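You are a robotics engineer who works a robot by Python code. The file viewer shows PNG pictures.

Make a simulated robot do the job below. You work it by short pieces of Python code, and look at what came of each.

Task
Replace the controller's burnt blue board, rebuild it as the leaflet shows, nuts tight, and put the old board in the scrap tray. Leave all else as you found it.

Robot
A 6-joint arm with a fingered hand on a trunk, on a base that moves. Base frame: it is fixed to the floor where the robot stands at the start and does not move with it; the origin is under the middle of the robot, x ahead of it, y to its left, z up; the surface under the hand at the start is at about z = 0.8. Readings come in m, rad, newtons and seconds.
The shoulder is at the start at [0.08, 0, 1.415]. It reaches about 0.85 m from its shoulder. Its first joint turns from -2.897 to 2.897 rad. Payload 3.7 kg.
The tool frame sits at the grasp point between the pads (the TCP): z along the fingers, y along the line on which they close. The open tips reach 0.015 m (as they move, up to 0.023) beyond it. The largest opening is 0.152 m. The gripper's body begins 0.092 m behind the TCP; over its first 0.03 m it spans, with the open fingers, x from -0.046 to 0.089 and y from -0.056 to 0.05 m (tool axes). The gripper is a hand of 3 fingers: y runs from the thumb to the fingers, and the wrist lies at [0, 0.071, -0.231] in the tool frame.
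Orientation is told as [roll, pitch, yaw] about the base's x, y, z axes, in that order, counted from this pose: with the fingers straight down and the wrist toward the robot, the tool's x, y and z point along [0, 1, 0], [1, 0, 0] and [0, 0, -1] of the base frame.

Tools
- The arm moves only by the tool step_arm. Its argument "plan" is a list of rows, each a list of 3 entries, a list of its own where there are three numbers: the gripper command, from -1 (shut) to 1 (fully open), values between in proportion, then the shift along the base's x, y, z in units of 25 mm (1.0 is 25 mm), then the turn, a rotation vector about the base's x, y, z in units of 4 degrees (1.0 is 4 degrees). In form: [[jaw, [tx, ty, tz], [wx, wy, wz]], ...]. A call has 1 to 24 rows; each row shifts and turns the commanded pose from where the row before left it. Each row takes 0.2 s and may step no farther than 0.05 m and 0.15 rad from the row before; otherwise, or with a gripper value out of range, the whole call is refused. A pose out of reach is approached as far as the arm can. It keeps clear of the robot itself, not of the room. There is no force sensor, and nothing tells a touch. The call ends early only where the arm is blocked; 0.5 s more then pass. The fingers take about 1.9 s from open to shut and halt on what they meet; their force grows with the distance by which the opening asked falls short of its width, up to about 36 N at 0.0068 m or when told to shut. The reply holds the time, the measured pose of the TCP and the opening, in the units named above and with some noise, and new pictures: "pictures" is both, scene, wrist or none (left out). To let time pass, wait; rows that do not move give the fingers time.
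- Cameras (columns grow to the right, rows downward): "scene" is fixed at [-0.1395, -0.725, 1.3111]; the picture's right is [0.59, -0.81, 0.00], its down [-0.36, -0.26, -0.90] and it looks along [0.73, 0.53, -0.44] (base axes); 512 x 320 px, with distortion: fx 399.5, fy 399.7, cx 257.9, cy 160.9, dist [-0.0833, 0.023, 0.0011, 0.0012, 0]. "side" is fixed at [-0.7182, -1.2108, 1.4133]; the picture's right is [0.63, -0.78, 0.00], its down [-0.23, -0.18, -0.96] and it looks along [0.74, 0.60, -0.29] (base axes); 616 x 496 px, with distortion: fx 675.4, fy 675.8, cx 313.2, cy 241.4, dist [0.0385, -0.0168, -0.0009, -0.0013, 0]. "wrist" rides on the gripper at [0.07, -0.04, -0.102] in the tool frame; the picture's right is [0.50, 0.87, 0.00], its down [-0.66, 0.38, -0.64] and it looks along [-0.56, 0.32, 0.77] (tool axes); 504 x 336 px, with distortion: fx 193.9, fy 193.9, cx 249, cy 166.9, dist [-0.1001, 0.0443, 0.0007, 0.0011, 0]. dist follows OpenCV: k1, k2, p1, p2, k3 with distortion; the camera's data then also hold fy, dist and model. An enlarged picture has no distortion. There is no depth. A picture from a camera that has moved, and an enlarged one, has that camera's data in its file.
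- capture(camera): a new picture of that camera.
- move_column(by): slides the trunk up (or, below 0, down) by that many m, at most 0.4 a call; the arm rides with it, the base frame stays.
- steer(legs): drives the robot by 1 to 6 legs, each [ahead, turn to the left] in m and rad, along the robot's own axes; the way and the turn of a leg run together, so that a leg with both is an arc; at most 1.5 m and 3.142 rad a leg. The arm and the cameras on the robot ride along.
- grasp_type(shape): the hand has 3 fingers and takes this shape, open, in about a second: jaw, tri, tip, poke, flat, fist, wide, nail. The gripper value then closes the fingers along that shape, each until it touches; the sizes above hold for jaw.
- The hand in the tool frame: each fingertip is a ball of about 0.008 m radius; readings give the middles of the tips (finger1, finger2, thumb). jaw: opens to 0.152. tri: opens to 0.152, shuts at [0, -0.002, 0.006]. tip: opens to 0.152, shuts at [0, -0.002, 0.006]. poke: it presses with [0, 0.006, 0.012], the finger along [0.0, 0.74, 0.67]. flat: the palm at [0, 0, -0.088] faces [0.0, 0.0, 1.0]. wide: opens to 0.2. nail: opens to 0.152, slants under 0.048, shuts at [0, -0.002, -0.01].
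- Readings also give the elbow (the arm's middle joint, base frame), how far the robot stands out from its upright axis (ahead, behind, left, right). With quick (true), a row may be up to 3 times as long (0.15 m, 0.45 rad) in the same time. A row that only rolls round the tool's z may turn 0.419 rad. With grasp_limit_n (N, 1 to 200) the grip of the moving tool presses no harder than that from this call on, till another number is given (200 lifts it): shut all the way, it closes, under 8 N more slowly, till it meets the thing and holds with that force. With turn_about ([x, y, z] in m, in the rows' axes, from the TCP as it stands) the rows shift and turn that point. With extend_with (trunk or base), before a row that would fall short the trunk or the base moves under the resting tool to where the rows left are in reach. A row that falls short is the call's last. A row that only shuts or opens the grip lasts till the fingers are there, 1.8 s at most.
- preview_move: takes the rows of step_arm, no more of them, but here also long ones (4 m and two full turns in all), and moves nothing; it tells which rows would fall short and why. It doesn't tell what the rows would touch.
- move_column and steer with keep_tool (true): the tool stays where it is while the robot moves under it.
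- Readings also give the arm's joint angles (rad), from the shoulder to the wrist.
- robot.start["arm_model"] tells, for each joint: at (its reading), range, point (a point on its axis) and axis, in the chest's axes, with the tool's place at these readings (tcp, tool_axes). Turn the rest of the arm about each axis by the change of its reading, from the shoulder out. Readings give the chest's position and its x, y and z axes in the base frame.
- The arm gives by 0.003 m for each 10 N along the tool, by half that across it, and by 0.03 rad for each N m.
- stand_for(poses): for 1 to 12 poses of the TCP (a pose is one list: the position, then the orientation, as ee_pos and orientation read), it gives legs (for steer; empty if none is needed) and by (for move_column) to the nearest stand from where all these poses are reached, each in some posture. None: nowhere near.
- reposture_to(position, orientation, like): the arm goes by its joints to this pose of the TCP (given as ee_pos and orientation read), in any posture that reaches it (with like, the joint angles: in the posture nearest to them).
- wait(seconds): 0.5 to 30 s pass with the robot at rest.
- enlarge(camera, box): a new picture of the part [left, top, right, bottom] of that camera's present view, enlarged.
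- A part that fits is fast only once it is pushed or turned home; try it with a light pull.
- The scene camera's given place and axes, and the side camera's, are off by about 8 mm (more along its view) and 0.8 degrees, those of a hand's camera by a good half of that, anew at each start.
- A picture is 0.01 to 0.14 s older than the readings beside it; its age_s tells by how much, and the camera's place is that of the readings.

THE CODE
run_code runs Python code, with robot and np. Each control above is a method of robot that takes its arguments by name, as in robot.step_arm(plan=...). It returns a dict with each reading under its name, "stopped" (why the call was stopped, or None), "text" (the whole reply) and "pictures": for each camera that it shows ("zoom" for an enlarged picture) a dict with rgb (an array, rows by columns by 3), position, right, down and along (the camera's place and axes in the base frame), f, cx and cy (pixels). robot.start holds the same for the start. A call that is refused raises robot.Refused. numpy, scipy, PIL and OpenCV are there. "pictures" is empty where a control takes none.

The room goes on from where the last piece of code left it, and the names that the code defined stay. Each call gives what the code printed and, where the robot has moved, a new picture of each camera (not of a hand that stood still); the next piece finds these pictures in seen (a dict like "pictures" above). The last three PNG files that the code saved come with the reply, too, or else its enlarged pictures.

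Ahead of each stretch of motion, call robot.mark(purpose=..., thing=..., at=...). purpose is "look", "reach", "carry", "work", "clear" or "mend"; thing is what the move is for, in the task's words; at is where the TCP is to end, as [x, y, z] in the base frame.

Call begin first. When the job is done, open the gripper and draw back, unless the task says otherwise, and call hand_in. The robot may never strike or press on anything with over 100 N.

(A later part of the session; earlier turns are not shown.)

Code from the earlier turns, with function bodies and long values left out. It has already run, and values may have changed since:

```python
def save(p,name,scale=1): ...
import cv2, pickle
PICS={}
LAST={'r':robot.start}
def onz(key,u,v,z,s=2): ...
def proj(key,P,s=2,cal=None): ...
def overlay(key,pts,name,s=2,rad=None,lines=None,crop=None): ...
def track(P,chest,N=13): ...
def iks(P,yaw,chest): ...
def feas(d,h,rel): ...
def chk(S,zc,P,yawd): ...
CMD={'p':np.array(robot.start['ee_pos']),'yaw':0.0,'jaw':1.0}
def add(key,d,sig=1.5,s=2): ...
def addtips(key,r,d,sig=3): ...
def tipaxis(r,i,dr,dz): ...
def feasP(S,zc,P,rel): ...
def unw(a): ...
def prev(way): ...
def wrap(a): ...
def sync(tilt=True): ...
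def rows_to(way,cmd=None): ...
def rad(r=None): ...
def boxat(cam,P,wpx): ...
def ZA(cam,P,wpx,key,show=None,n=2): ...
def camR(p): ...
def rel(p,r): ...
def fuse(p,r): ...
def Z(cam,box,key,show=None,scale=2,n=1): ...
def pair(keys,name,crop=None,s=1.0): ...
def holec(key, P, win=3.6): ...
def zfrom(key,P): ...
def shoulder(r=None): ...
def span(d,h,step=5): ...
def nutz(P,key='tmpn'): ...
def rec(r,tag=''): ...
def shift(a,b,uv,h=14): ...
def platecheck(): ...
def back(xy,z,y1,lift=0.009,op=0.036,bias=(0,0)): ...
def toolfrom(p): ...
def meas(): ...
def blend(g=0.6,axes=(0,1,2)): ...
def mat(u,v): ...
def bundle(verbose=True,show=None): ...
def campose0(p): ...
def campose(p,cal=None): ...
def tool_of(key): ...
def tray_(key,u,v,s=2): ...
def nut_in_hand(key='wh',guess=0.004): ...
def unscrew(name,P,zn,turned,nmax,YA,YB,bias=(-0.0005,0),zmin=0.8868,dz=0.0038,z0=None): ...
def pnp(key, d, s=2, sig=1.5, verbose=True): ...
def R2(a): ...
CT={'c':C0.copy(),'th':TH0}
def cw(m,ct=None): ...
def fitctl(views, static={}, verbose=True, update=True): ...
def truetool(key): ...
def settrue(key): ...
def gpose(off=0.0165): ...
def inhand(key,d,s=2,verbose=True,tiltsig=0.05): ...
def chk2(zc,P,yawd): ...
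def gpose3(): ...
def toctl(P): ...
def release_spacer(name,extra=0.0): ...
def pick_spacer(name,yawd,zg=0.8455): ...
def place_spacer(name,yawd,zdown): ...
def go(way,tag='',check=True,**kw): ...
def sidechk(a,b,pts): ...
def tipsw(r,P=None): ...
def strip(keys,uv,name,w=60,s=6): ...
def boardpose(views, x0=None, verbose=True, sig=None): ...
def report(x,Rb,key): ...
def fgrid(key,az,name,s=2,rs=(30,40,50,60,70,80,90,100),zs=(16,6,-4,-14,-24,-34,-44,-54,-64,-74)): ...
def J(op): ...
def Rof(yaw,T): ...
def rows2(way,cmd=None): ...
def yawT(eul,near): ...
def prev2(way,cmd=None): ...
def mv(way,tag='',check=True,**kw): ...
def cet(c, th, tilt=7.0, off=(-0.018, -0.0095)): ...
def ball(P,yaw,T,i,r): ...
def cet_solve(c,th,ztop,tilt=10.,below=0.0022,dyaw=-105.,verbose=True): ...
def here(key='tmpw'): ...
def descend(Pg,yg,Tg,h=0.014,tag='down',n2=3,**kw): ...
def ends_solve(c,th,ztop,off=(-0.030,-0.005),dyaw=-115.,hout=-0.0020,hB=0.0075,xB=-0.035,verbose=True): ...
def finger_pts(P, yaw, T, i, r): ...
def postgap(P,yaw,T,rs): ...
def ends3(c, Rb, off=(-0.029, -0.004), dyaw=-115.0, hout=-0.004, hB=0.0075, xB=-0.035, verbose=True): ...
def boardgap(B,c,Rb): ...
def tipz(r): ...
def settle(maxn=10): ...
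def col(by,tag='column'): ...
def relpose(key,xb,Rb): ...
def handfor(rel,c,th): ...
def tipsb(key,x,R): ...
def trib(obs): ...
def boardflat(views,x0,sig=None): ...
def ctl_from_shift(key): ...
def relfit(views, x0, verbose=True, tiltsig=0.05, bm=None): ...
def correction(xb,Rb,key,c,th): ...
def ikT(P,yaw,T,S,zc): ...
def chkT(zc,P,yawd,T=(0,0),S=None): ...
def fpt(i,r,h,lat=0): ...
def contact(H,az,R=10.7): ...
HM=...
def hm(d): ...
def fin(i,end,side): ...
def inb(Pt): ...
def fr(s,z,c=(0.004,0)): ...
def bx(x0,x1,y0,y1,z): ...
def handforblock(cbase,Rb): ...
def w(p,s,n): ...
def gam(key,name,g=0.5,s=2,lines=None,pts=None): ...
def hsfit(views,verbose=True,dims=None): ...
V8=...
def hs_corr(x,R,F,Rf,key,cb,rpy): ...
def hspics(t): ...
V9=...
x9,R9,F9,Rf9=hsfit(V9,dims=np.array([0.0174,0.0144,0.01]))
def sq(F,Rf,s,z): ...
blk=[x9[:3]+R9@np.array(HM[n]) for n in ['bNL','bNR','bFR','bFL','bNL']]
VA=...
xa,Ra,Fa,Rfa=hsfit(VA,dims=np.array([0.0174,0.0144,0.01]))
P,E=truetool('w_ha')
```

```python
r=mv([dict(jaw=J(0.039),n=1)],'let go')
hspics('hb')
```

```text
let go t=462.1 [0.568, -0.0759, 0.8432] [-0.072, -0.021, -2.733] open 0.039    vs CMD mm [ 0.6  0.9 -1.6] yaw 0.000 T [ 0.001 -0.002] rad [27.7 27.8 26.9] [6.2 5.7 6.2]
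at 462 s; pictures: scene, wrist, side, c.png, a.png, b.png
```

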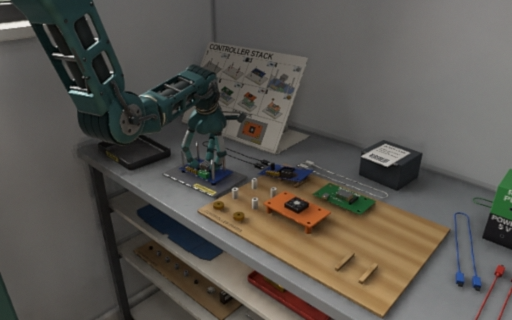

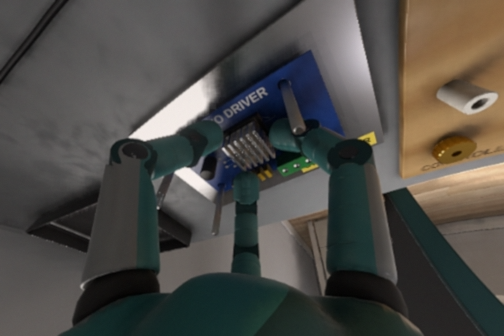

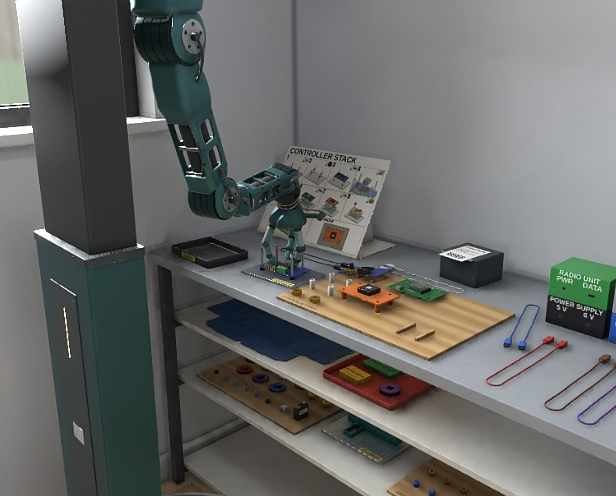

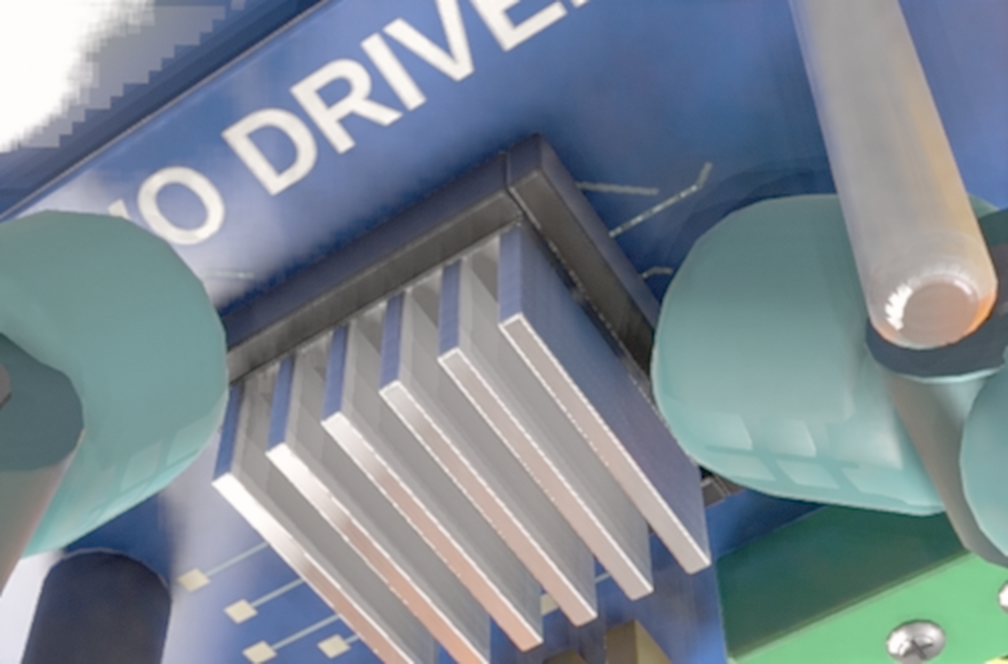

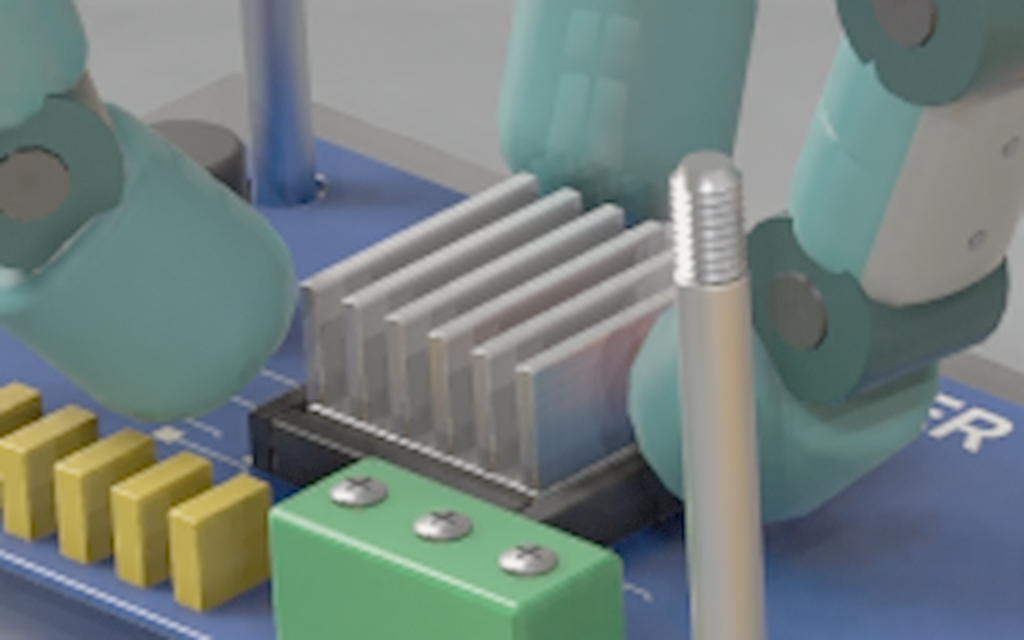

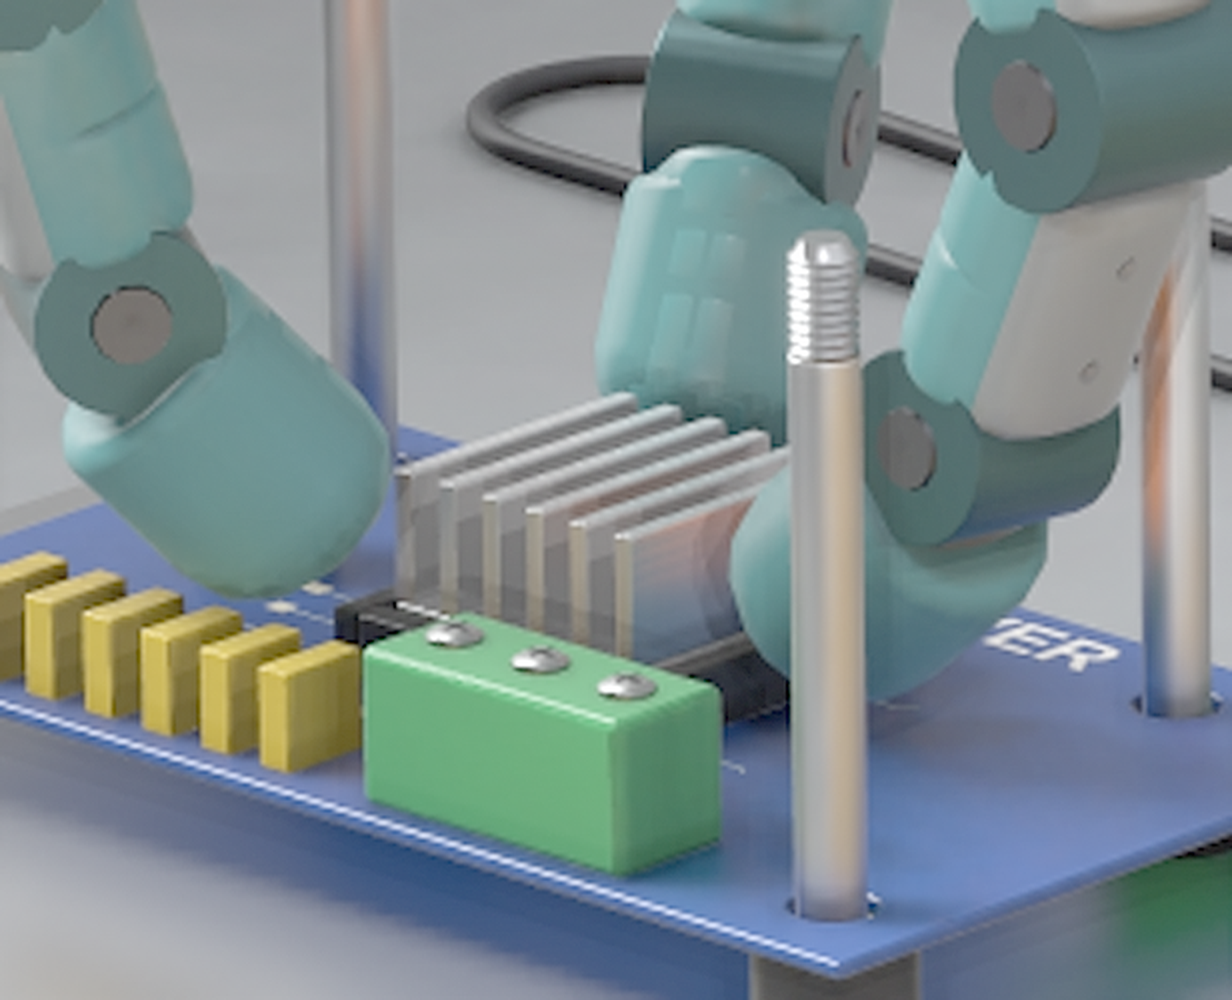

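```python
VB_={'w_hb':({fin(0,'F','R'):(521,315),fin(0,'F','L'):(499,326),fin(1,'F','R'):(460,349),fin(1,'F','L'):(439,360),fin(2,'F','R'):(401,381),fin(2,'F','L'):(380,392),fin(3,'F','R'):(342,413),fin(3,'F','L'):(321,424),fin(4,'F','R'):(286,444),fin(4,'F','L'):(266,455),fin(5,'F','R'):(232,474),fin(5,'F','L'):(213,484),fin(0,'N','R'):(712,564),fin(0,'N','L'):(690,574),fin(1,'N','R'):(654,591),fin(1,'N','L'):(633,600),fin(2,'N','R'):(598,616),fin(2,'N','L'):(577,626)},dict(obFR=(539,131),itFR=(527,219))),
'sc_hb':(dict(tNR=(531,374),tNL=(301,286),tFL=(524,173)),V8['sc_h8'][1]),
'si_hb':(dict(tNR=(630,540),tNL=(396,468),tFL=(621,392)),V8['si_h8'][1])}
xb_,Rb_,Fb_,Rfb_=hsfit(VB_,dims=np.array([0.0174,0.0144,0.01])); print('top above board',(xb_[2]-0.8194)*1e3)
Z('scene',[205,165,335,235],'sc_m1',show='a.png',n=2)
Z('side',[265,255,415,335],'si_m1',show='b.png',n=2)
```

```text
w_hb [[0.9, -0.8], [-1.0, 1.3], [0.3, -1.1], [-1.8, 0.6], [-0.3, -0.4], [-1.7, 0.9], [0.9, -0.7], [0.2, 0.2], [1.0, -1.0], [-0.1, -0.5], [0.7, -1.2], [-0.8, -0.0], [0.1, 0.2], [-0.2, 0.4], [0.7, -0.4], [0.1, 0.6], [1.0, 0.3], [0.9, -0.1], [-0.5, 0.5], [-0.5, 1.4]]
   sc_hb [[-0.8, 0.1], [-2.1, -1.6], [-0.9, -1.1], [-0.7, -1.9], [4.2, -0.1], [-0.9, 6.2], [-0.4, 6.7], [3.4, -2.9], [0.7, 0.8]]
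   si_hb [[1.3, 0.3], [-1.9, 2.6], [2.1, -1.1], [1.4, -1.7], [0.0, -0.2], [-0.2, 4.4], [-4.1, -2.6]]
frame [ 0.5669 -0.0772] -3.61 dims [17.36 14.44 10.  ]
block base centre in frame [ 0.37 -0.12 -3.99] rpy [ 0.   -0.27  0.68]
{'bNL': [-13.8, 13.7, -4.1], 'bNR': [-13.5, -14.3, -4.1], 'bFR': [14.5, -14.0, -3.9], 'bFL': [14.2, 14.0, -3.9]}
top above board 18.012318142192285
at 462 s; pictures: a.png, b.png
```

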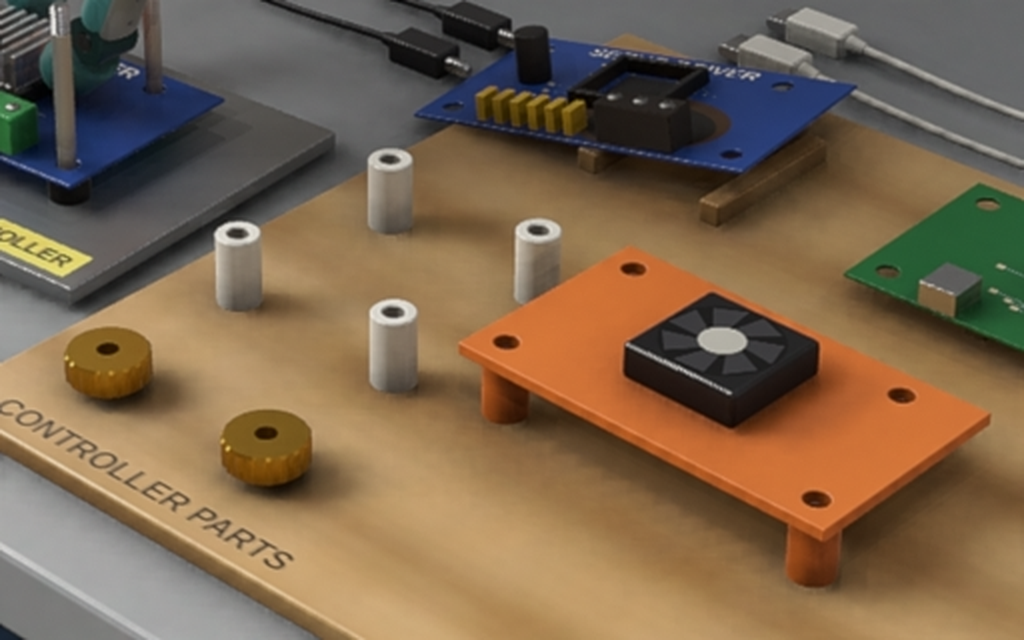

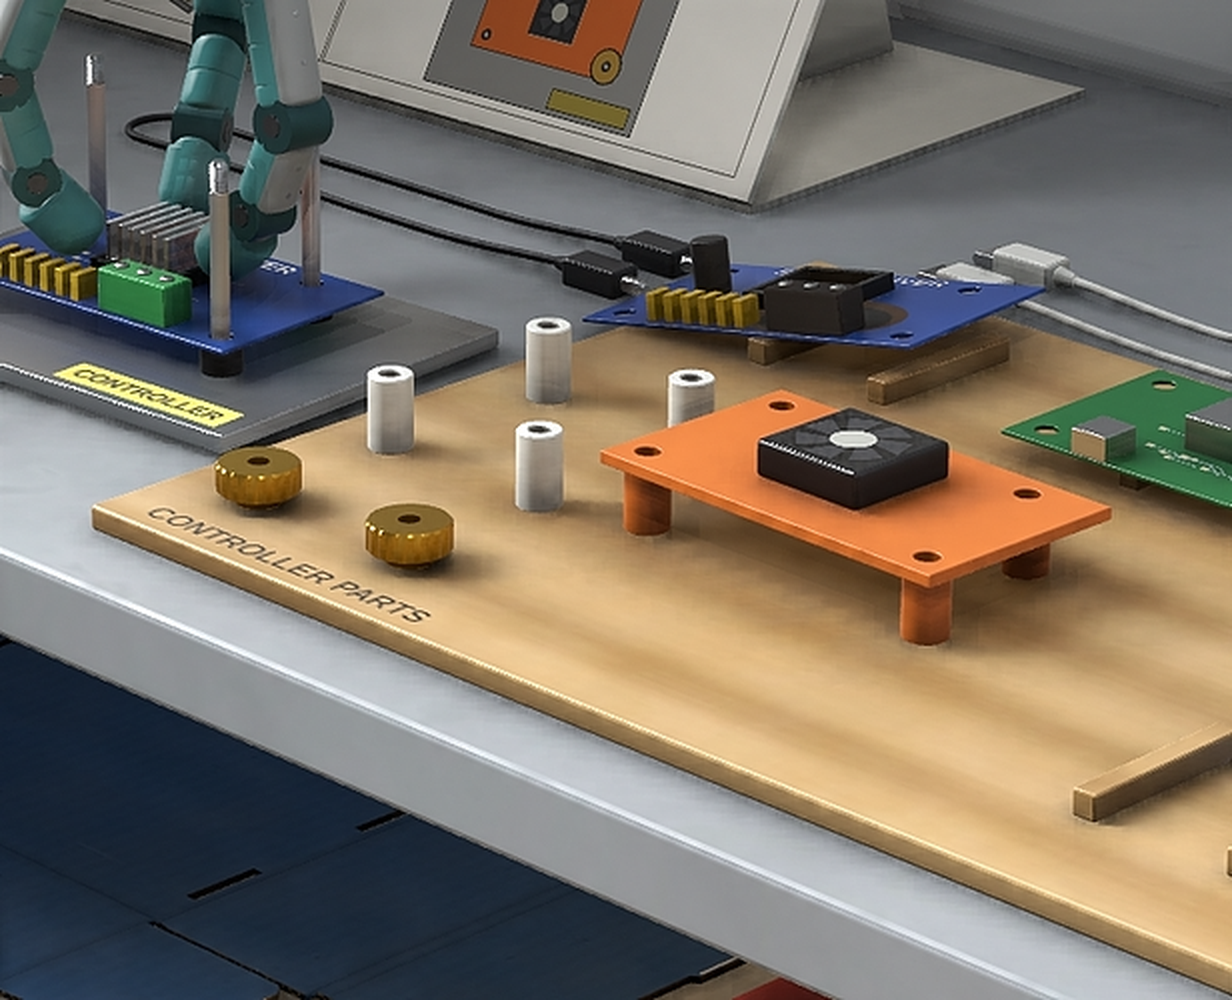

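```python
obs=dict(BL=((238,233),(390,373)),BR=((390,158),(548,325)),FL=((393,312),(540,429)),FR=((537,230),(691,378)))
SPM={}
for n,(a,b) in obs.items():
    pa,pb=onz('sc_m1',*a,0.8317),onz('si_m1',*b,0.8317); SPM[n]=(pa+pb)/2; print(n,pa.round(4),pb.round(4))
for n,a,b in [('nut1',(108,348),(259,461)),('nut2',(266,432),(409,519))]: print(n,onz('sc_m1',*a,0.821).round(4),onz('si_m1',*b,0.821).round(4))
xor_,Ror=boardpose({'sc_m1':dict(hFL=(506,342),hBL=(633,269),hFR=(816,498),hBR=(902,395),cFL=(459,345),cFR=(829,528),cBR=(991,415),cBL=(631,246)),'si_m1':dict(hFL=(648,451),hBL=(782,406),hFR=(927,556),hBR=(1027,494),cFL=(600,452),cFR=(932,574),cBR=(1112,509),cBL=(781,389))},np.r_[0.525,-0.374,0.832,0,0,-0.16])
for n in SPM: print(n,'in orange',((SPM[n]-xor_[:3])@Ror*1e3).round(1))
print(CT,{n:cw('p'+n).round(4) for n in SPM})
for zc in [1.408,1.44]:
  for n in SPM: print(zc,n,[chkT(zc,SPM[n]+[0,0,0.003],y) for y in (-99,-140)],[chkT(zc,np.r_[cw('p'+n)[:2],z],y) for z,y in [(0.915,-140),(0.915,-100),(0.846,-100)]])
```

```text
BL [ 0.512  -0.2148  0.8317] [ 0.5123 -0.2144  0.8317]
BR [ 0.5767 -0.2255  0.8317] [ 0.5762 -0.2258  0.8317]
FL [ 0.5018 -0.2791  0.8317] [ 0.5024 -0.279   0.8317]
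FR [ 0.5654 -0.2879  0.8317] [ 0.565  -0.2884  0.8317]
nut1 [ 0.4525 -0.2127  0.821 ] [ 0.4524 -0.213   0.821 ]
nut2 [ 0.4441 -0.2764  0.821 ] [ 0.4437 -0.2766  0.821 ]
centre [ 0.5255 -0.3742  0.832 ] rpy deg [-0.04  0.09 -9.05] rms 0.8 sd [0.67 0.41 0.41 0.13 0.21 0.13]
BL in orange [-38.3 155.5  -0.2]
BR in orange [ 27.  154.7  -0.1]
FL in orange [-38.   90.3  -0.3]
FR in orange [25.7 91.2 -0.2]
{'c': array([ 0.5622, -0.077 ]), 'th': np.float64(-0.05673656548047099)} {'BL': array([ 0.5932, -0.0237,  0.8776]), 'BR': array([ 0.5877, -0.1205,  0.8718]), 'FL': array([ 0.5373, -0.0205,  0.8718]), 'FR': array([ 0.5311, -0.1303,  0.8776])}
1.408 BL ['ok(m0.28 el1.43 err0.0)', 'ok(m0.70 el1.62 err0.0)'] ['ok(m0.31 el1.58 err0.0)', 'ok(m0.45 el1.40 err0.0)', 'ok(m0.66 el1.14 err0.0)']
1.408 BR ['ok(m0.38 el1.10 err0.0)', 'ok(m0.77 el1.36 err0.0)'] ['ok(m0.52 el1.65 err0.0)', 'ok(m0.30 el1.46 err0.0)', 'ok(m0.50 el1.20 err0.0)']
1.408 FL ['ok(m0.19 el1.36 err0.0)', 'ok(m0.60 el1.57 err0.0)'] ['ok(m0.24 el1.80 err0.0)', 'ok(m0.39 el1.66 err0.0)', 'ok(m0.60 el1.42 err0.0)']
1.408 FR ['ok(m0.32 el1.02 err0.0)', 'ok(m0.69 el1.30 err0.0)'] ['ok(m0.52 el1.87 err0.0)', 'ok(m0.21 el1.71 err0.0)', 'ok(m0.40 el1.48 err0.0)']
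1.44 BL ['ok(m0.37 el1.29 err0.0)', 'ok(m0.80 el1.49 err0.0)'] ['ok(m0.35 el1.47 err0.0)', 'ok(m0.54 el1.29 err0.0)', 'ok(m0.77 el0.97 err0.0)']
1.44 BR ['ok(m0.49 el0.91 err0.0)', 'ok(m0.87 el1.21 err0.0)'] ['ok(m0.57 el1.55 err0.0)', 'ok(m0.39 el1.35 err0.0)', 'ok(m0.60 el1.04 err0.0)']
1.44 FL ['ok(m0.29 el1.21 err0.0)', 'ok(m0.70 el1.43 err0.0)'] ['ok(m0.28 el1.70 err0.0)', 'ok(m0.49 el1.56 err0.0)', 'ok(m0.70 el1.28 err0.0)']
1.44 FR ['ok(m0.44 el0.81 err0.0)', 'ok(m0.79 el1.15 err0.0)'] ['ok(m0.57 el1.78 err0.0)', 'ok(m0.30 el1.61 err0.0)', 'ok(m0.50 el1.34 err0.0)']
at 462 s; pictures: none, as the robot has not moved
```

```python
def circ(c,r,n=24,R=np.eye(3)): return [np.array(c)+R@np.array([r*np.cos(a),r*np.sin(a),0]) for a in np.linspace(0,2*np.pi,n+1)]
def sp_reach(n,yawd,op=0.026,off=(0,0),first=[]):
    Pg=SPM[n]+[off[0],off[1],0.0022]; yg=np.radians(yawd); p0=CMD['p'].copy(); y0=CMD['yaw']
    robot.mark(purpose='reach',thing='a white spacer on the mat',at=Pg.tolist())
    def w(s,z,n,sy=None): return dict(p=[*(p0[:2]+s*(Pg[:2]-p0[:2])),z],yaw=y0+(s if sy is None else sy)*(yg-y0),T=[0,0],jaw=J(op),n=n)
    d=np.linalg.norm(Pg[:2]-p0[:2])
    way=first+[w(0.08,0.905,1),w(0.72,0.9,int(np.ceil(0.64*d/0.036)),0.8),w(0.94,0.88,2,1),w(1,0.862,1),w(1,Pg[2]+0.016,1)]
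    mv(way,'over spacer'); P,y,T=here(); e=P-CMD['p']; print('   err',(e*1e3).round(1),(T).round(4))
    return Pg,e
def sp_look(n,key):
    ZA('wrist',SPM[n],110,'w_'+key,n=2); overlay('w_'+key,[SPM[n]],'c.png',lines=[circ(SPM[n],0.007),circ(SPM[n],0.0038)])
robot.mark(purpose='clear',thing='heat sink',at=[0.567,-0.077,0.9])
r=mv([dict(dp=[0,0,0.012],n=1),dict(z=0.878,T=CMD['T']*0.5,n=1)],'up')
Pg,e=sp_reach('BR',-140,first=[dict(z=0.9,T=[0,0],n=1)])
sp_look('BR','s1')
```

```text
up t=463.0 [0.5679, -0.0758, 0.8777] [-0.037, -0.011, -2.733] open 0.0394    vs CMD mm [ 0.5  1.  -0.3] yaw 0.001 T [ 0.001 -0.   ] rad [27.7 27.8 28.6] [6.2 5.7 5.6]
over spacer t=465.2 [0.5746, -0.2229, 0.8485] [-0.004, 0.001, -2.443] open 0.0272    vs CMD mm [-1.9  2.8 -1.4] yaw 0.000 T [0.004 0.002] rad [21.8 20.6 21.1] [6.  7.2 5.6]
   err [-1.8  2.3 -2.1] [0.0031 0.0023]
at 465 s; pictures: scene, wrist, side, c.png
```

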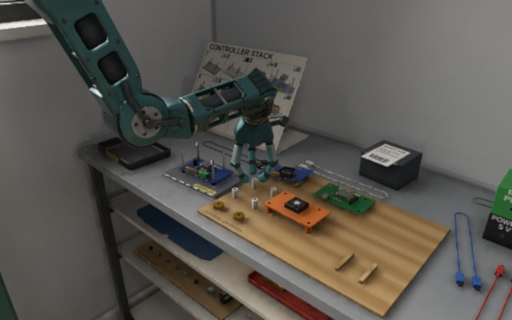

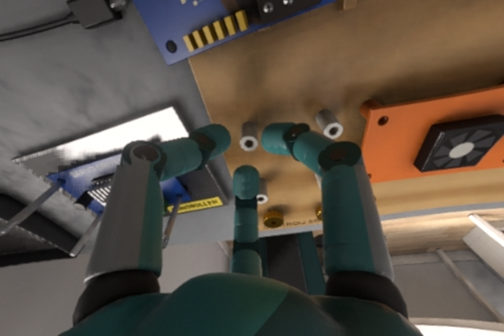

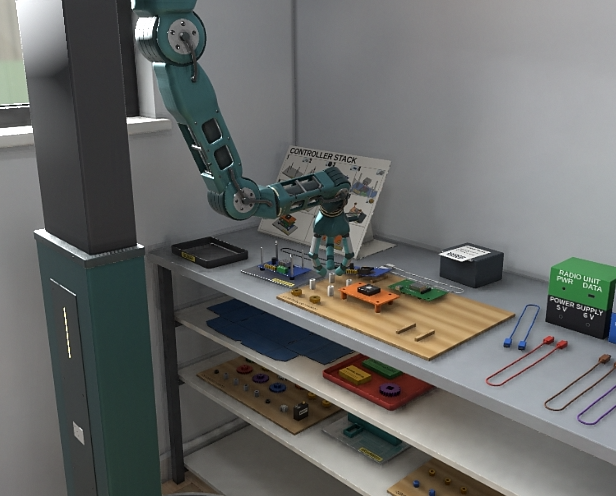

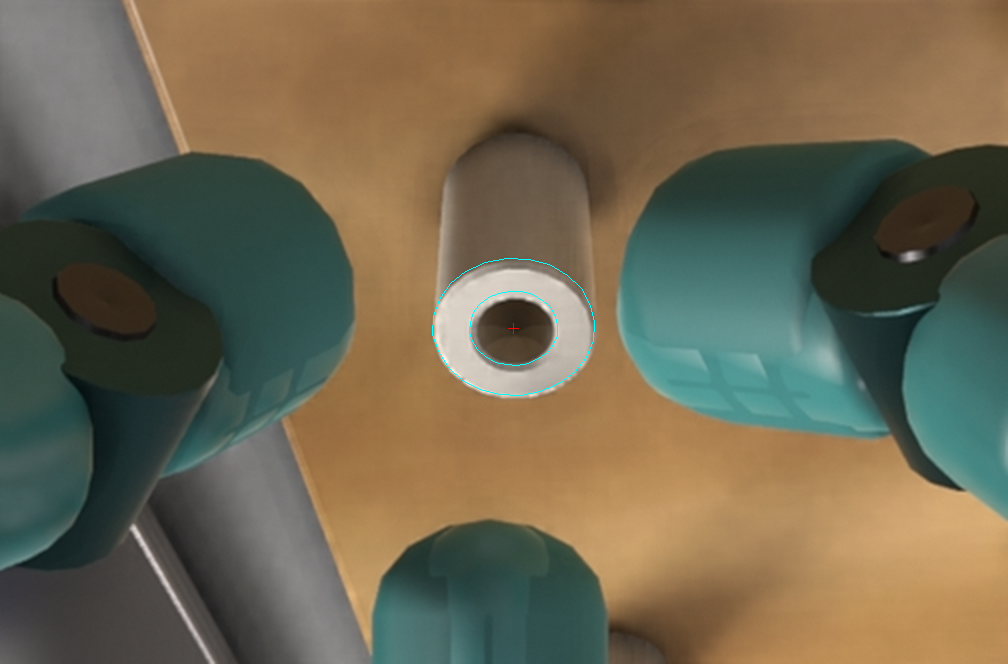

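```python
from scipy import ndimage as ndi
def bore(key,Pc,rb=0.0038,frac=0.72):
    p=PICS[key]; g=ndi.gaussian_filter(p['rgb'].astype(float).mean(2),0.8)
    ring=proj(key,np.array(circ(Pc,rb+0.0015)),1); c=proj(key,np.array(Pc),1)
    hi=np.percentile(ndi.map_coordinates(g,ring[:,::-1].T,order=1),70)
    lab,_=ndi.label(g<frac*hi); l=lab[int(round(c[1])),int(round(c[0]))]
    m=ndi.binary_fill_holes(lab==l); v,u=ndi.center_of_mass(m)
    exp=cv2.contourArea(proj(key,np.array(circ(Pc,rb)),1).astype(np.float32))
    return ((u+.5)*2-.5,(v+.5)*2-.5),m.sum()/exp
def sp_meas(n,key):
    ZA('wrist',SPM[n],110,'w_'+key,n=2); uv,a=bore('w_'+key,SPM[n]); Q=onz('w_'+key,*uv,0.8317); P,E=truetool('w_'+key)
    print('   bore',np.round(uv),'area %.2f'%a,'vs SPM',((Q-SPM[n])*1e3).round(1),'TCP-spacer top',((P-Q)*1e3).round(1)); return Q,P
Q,P=sp_meas('BR','s1')
Pg=Q+[0,0,0.0022]
r=mv([dict(p=CMD['p']+[*(Pg-P)[:2],-0.007],n=1),dict(p=CMD['p']+Pg-P,n=2)],'down')
Q,P=sp_meas('BR','s2'); overlay('w_s2',[Q],'c.png')
```

```text
bore [513. 334.] area 0.92 vs SPM [-0.5  0.2  0. ] TCP-spacer top [-1.3  2.1 16.1]
down t=466.1 [0.5771, -0.2272, 0.8351] [-0.004, 0.002, -2.445] open 0.0272    vs CMD mm [-0.7  0.5 -0.9] yaw -0.002 T [0.004 0.001] rad [21.8 20.6 21.1] [6.  7.2 5.6]
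   bore [504. 326.] area 0.93 vs SPM [-0.1 -0.2  0. ] TCP-spacer top [ 1.  -1.   2.9]
at 466 s; pictures: scene, wrist, side, c.png
```

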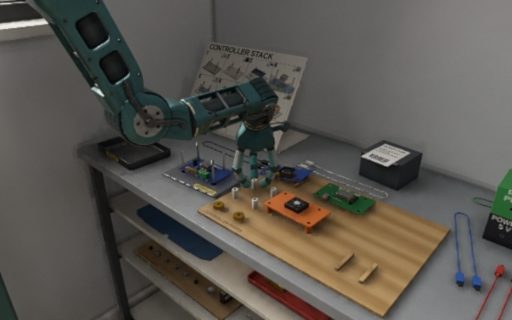

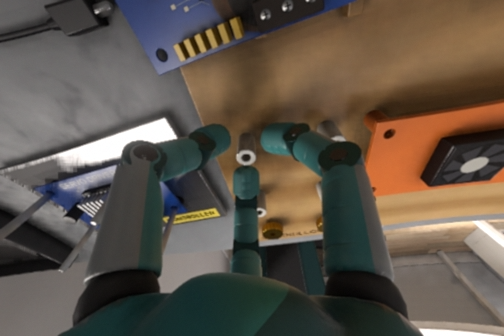

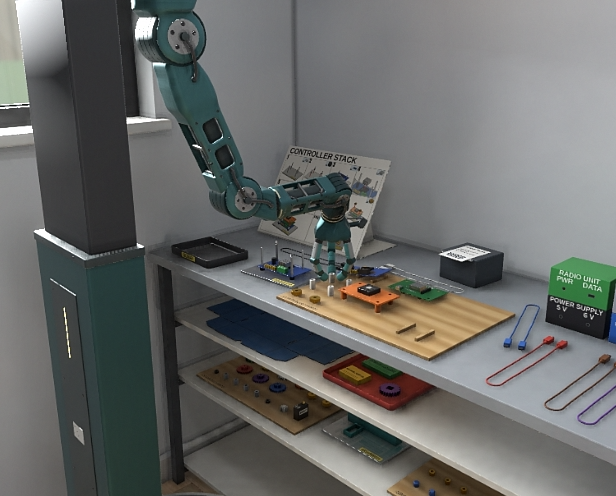

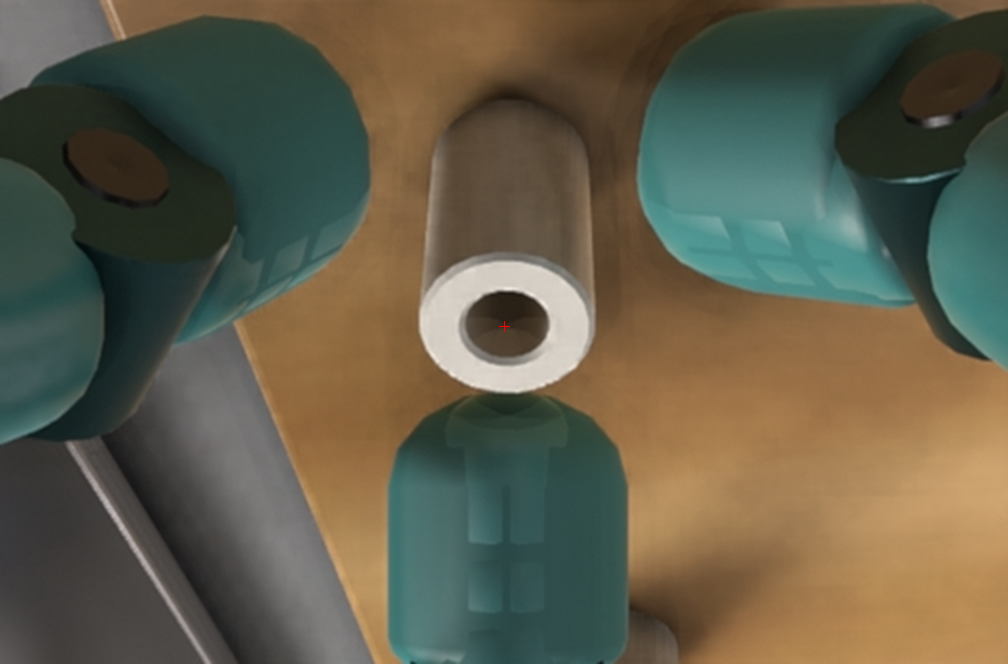

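```python
r=mv([dict(dp=[-0.001,0.001,-0.001],n=1),dict(jaw=-1,n=1)],'close',grasp_limit_n=4)
Q,P=sp_meas('BR','s3'); overlay('w_s3',[Q],'c.png')
ZA('side',Q-[0,0,0.008],40,'si_s3',show='b.png'); ZA('scene',Q-[0,0,0.008],36,'sc_s3',show='a.png')
```

```text
close t=467.6 [0.5771, -0.2253, 0.8319] [-0.004, 0.002, -2.445] open 0.01    vs CMD mm [ 0.3  1.4 -3.1] yaw -0.002 T [0.004 0.001] rad [14.2 12.9 13.1] [6.1 5.5 5.9]
   bore [509. 353.] area 0.95 vs SPM [-0.1  0.4  0. ] TCP-spacer top [-0.4 -0.1  0.8]
at 468 s; pictures: scene, wrist, side, c.png, b.png, a.png
```

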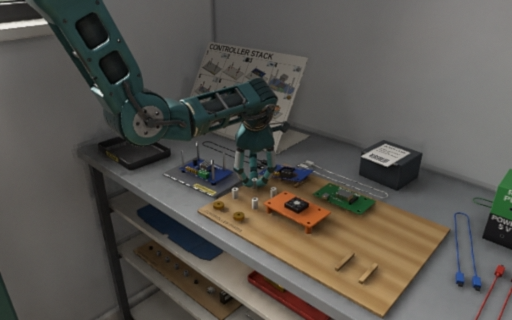

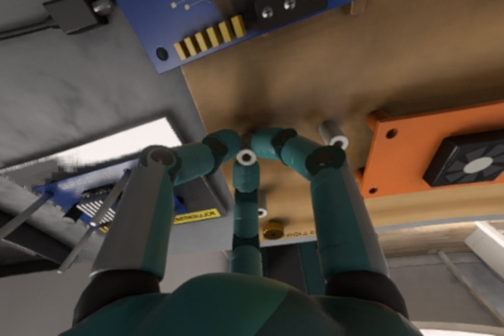

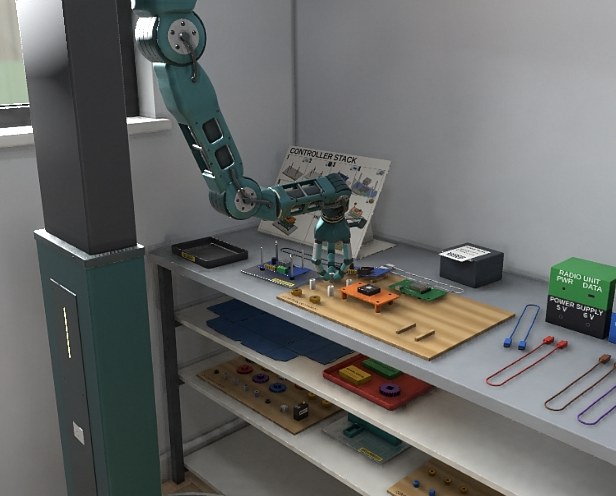

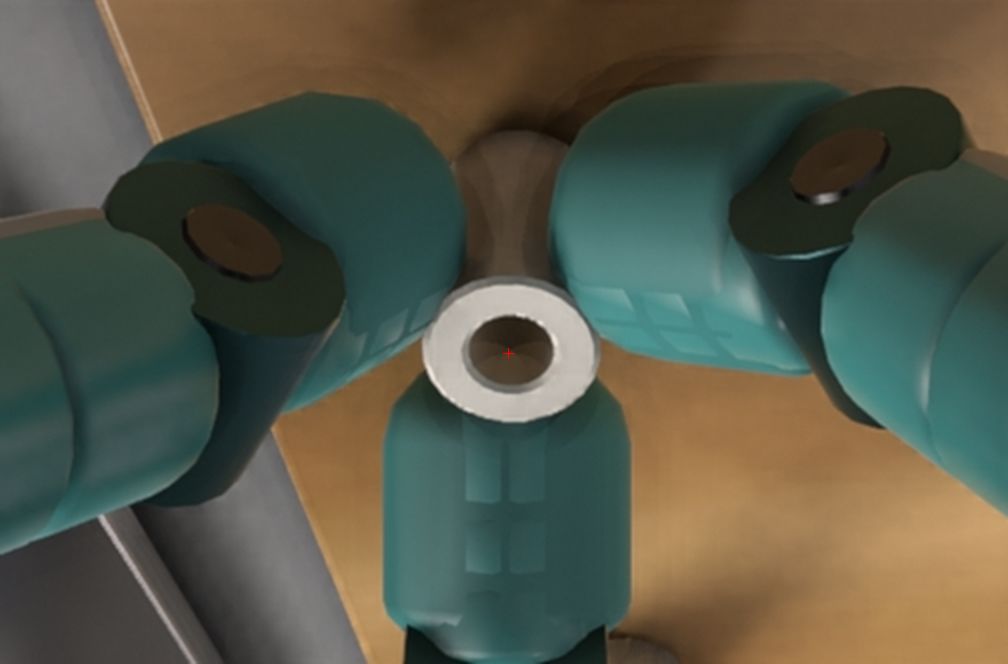

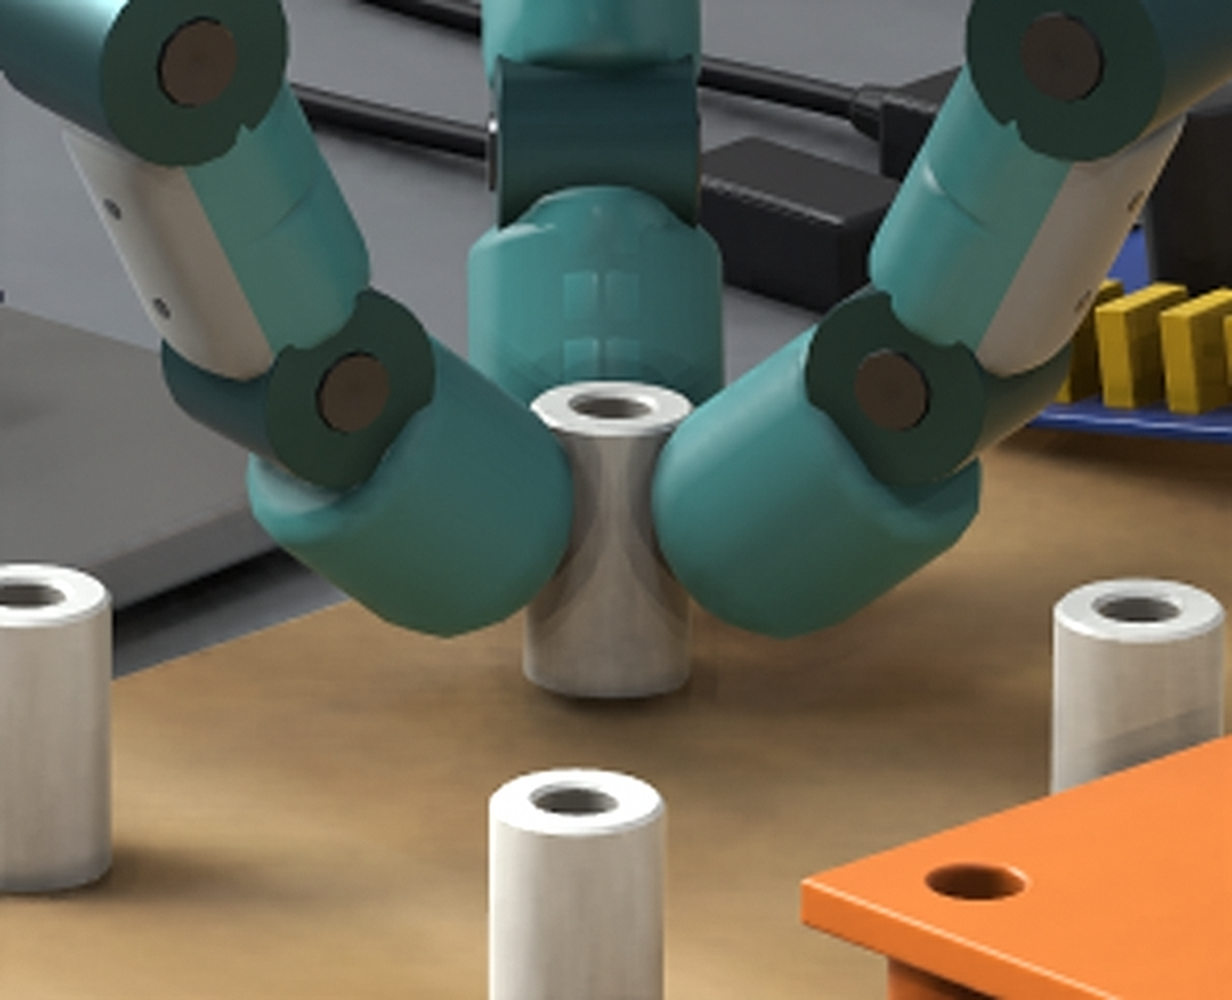

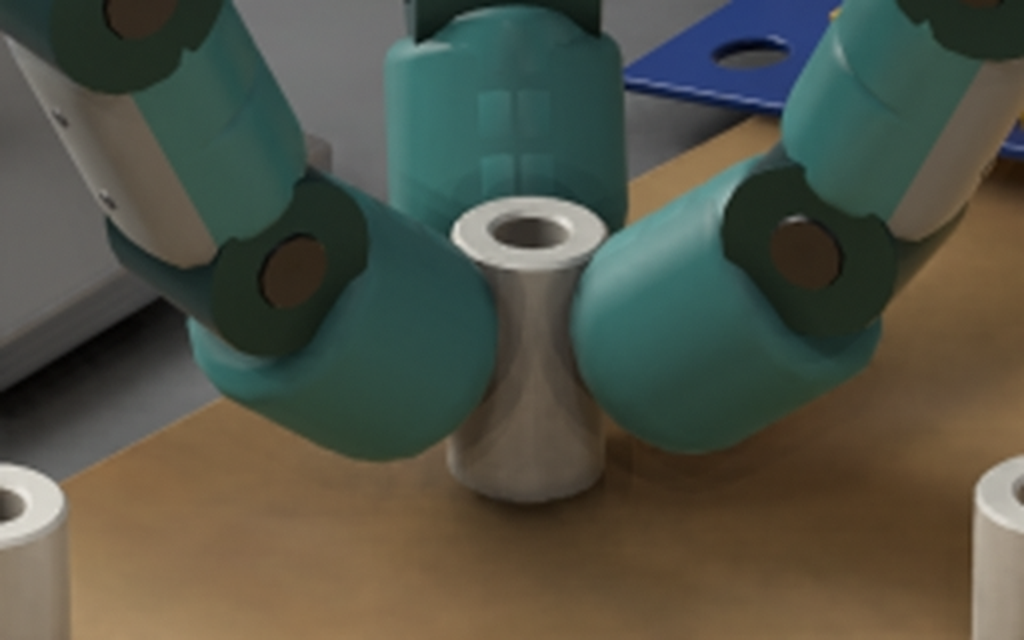

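```python
def sp_carry(post,yawd,gap=0.006):
    tip=cw('p'+post); yg=np.radians(yawd); p0=CMD['p'].copy(); y0=CMD['yaw']; zh=tip[2]+gap+0.0248
    robot.mark(purpose='carry',thing='a white spacer onto its post',at=[tip[0],tip[1],0.846])
    def w(s,z,n,sy=None): return dict(p=[*(p0[:2]+s*(tip[:2]-p0[:2])),z],yaw=y0+(s if sy is None else sy)*(yg-y0),T=[0,0],n=n)
    d=np.linalg.norm(tip[:2]-p0[:2]); s1=min(0.25,0.04/d); ang=abs(yg-y0)
    n2=max(int(np.ceil((1-s1-0.025/d)*d/0.034)),int(np.ceil(0.8*ang/0.13)))
    way=[w(0,p0[2]+0.010,1),w(0.02,p0[2]+0.035,1,0),w(s1*0.4,0.9,1,0.08),w(s1,0.917,1,0.2),w(1-0.025/d,0.92,n2,1),w(1-0.006/d,0.917,1,1),w(1,zh+0.003,1),w(1,zh,1)]
    mv(way,'over post')
def sp_check(post,key,show=True):
    tip=cw('p'+post); P,y,T=here()
    ZA('wrist',P,110,'w_'+key,n=2); top0=P+[0,0,-0.0005]; uv,a=bore('w_'+key,top0); P,E=truetool('w_'+key)
    Q=onz('w_'+key,*uv,top0[2]); print('   TCP-post',((P-tip)*1e3).round(1),'bore-TCP',((Q-P)*1e3).round(1),'area %.2f'%a,'T',T.round(4))
    if show:
        ax=[tip+[0,0,-0.05],tip+[0,0,0.035]]; mid=(tip+P)/2
        ZA('scene',mid,40,'sc_'+key); ZA('side',mid,40,'si_'+key)
        for k,nm in [('sc_','a.png'),('si_','b.png'),('w_','c.png')]: overlay(k+key,[P,tip],nm,lines=[ax,circ(np.r_[P[:2],P[2]-0.0245],0.007)])
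    return P,tip
sp_carry('BL',-144)
P,tip=sp_check('BL','s4')
```

```text
over post t=470.3 [0.593, -0.0235, 0.9066] [0.002, 0.004, -2.511] open 0.0112    vs CMD mm [-0.2  0.2 -1.8] yaw 0.002 T [ 0.001 -0.004] rad [14.2 12.9 13.1] [6.1 5.5 5.9]
   TCP-post [-0.7  0.6 29. ] bore-TCP [ 0.4  0.1 -0.5] area 0.92 T [ 0.0013 -0.0025]
at 470 s; pictures: scene, wrist, side, a.png, b.png, c.png
```

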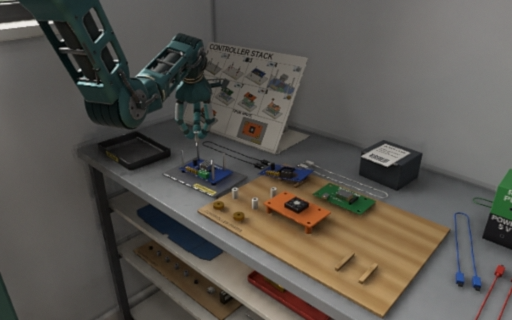

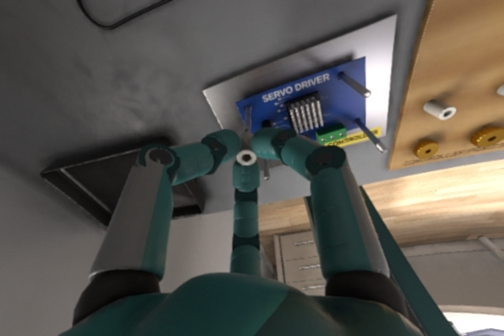

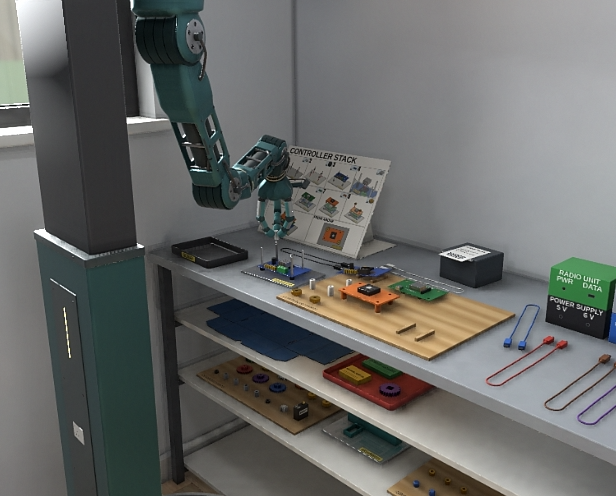

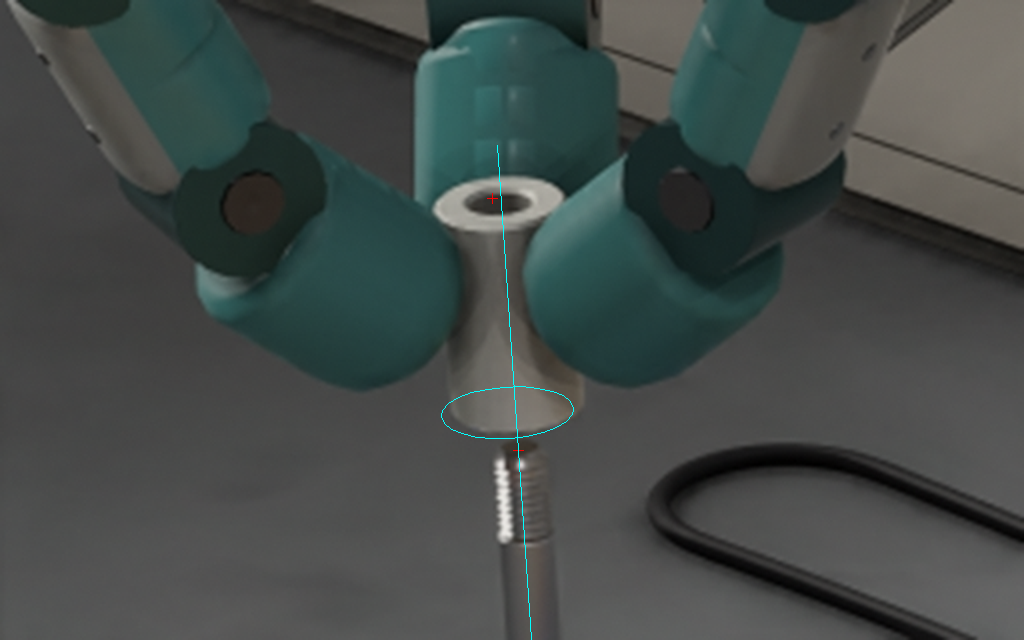

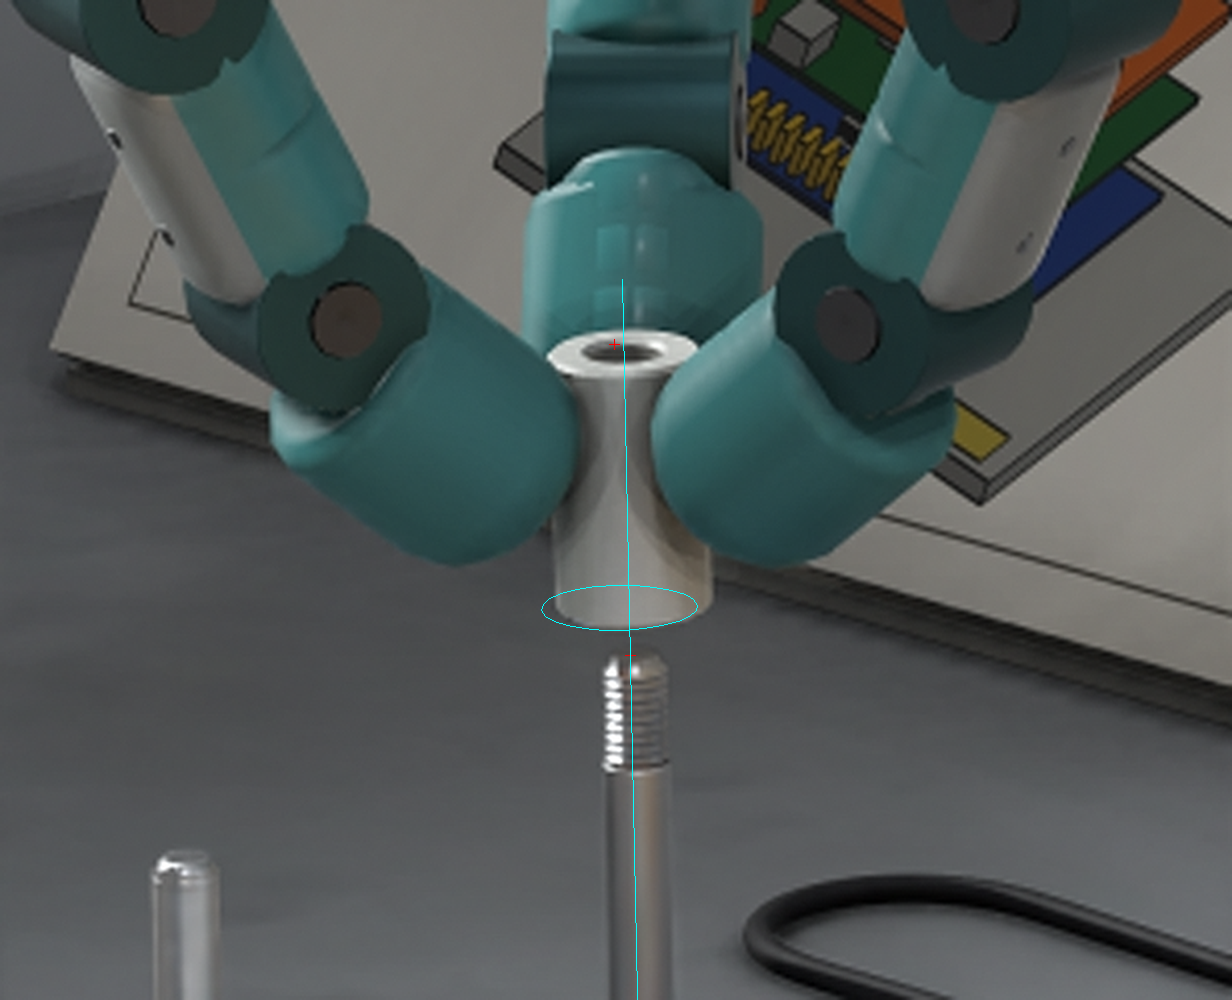

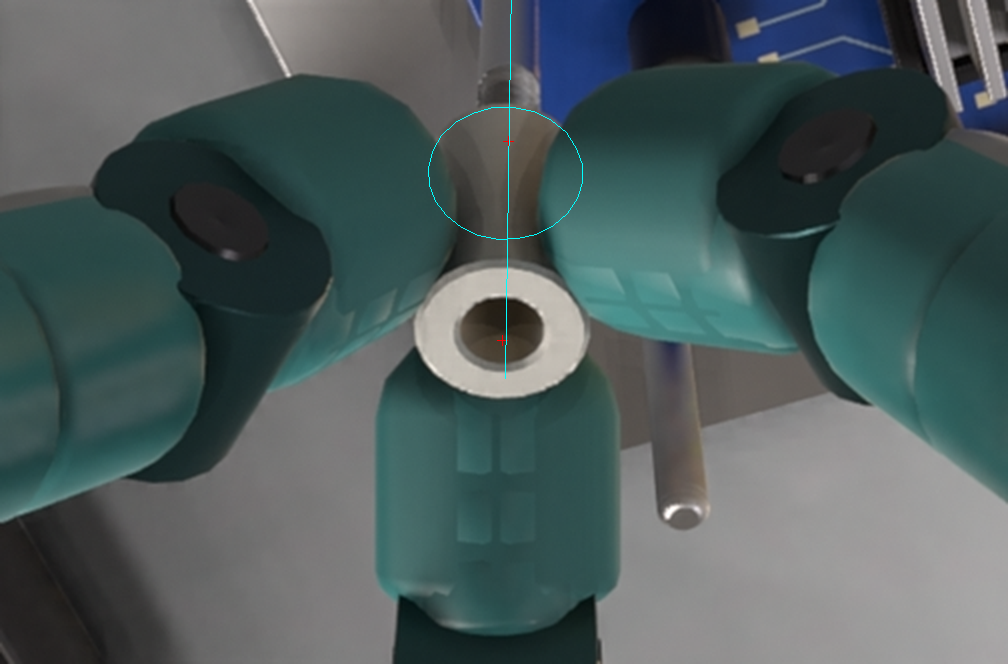

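```python
def ringpix(key='tmpr'):
    Z('wrist',[206,130,286,184],key,n=1); return PICS[key]['rgb'].astype(float)
def ringshift(a,b):
    ga,gb=[cv2.GaussianBlur(x.mean(2).astype(np.float32),(0,0),1.5) for x in (a,b)]
    H,W=ga.shape; t=ga[H//2-52:H//2+52,W//2-60:W//2+60]
    m=cv2.matchTemplate(gb,t,cv2.TM_CCOEFF_NORMED); _,mx,_,loc=cv2.minMaxLoc(m)
    return np.array(loc)-[W//2-60,H//2-52],round(mx,2)
def sp_thread(post,P,zend=0.8458):
    a=ringpix(); tip=cw('p'+post); d1=P[2]-0.0245-tip[2]+0.007
    col(-d1,'thread'); b=ringpix(); s,q=ringshift(a,b); print('   slid px',s,q)
    if np.abs(s).max()>12: raise RuntimeError('spacer slid')
    col(-(P[2]-d1-zend),'lower'); b=ringpix(); print('   slid px',*ringshift(a,b))
    return P[2]-zend
dz=sp_thread('BL',P)
ZA('side',cw('pBL')-[0,0,0.045],50,'si_s5',show='b.png'); ZA('scene',cw('pBL')-[0,0,0.045],44,'sc_s5',show='a.png'); save(PICS['tmpr'],'c.png',2)
```

```text
thread t=471.1 [0.5931, -0.0248, 0.8954] [0.0, 0.004, -2.511] open 0.0112    vs CMD mm [-0.1 -1.1 -1.5] chest 1.3966 rad [14.2 12.9 13.1] [6.1 5.5 5.9]
   slid px [0 0] 1.0
lower t=472.3 [0.5928, -0.0247, 0.8464] [0.0, 0.004, -2.511] open 0.0113    vs CMD mm [-0.4 -1.  -1.2] chest 1.346 rad [14.2 12.4 13.1] [6.1 4.1 4.9]
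   slid px [ 1 -2] 0.68
at 472 s; pictures: scene, wrist, side, b.png, a.png, c.png
```

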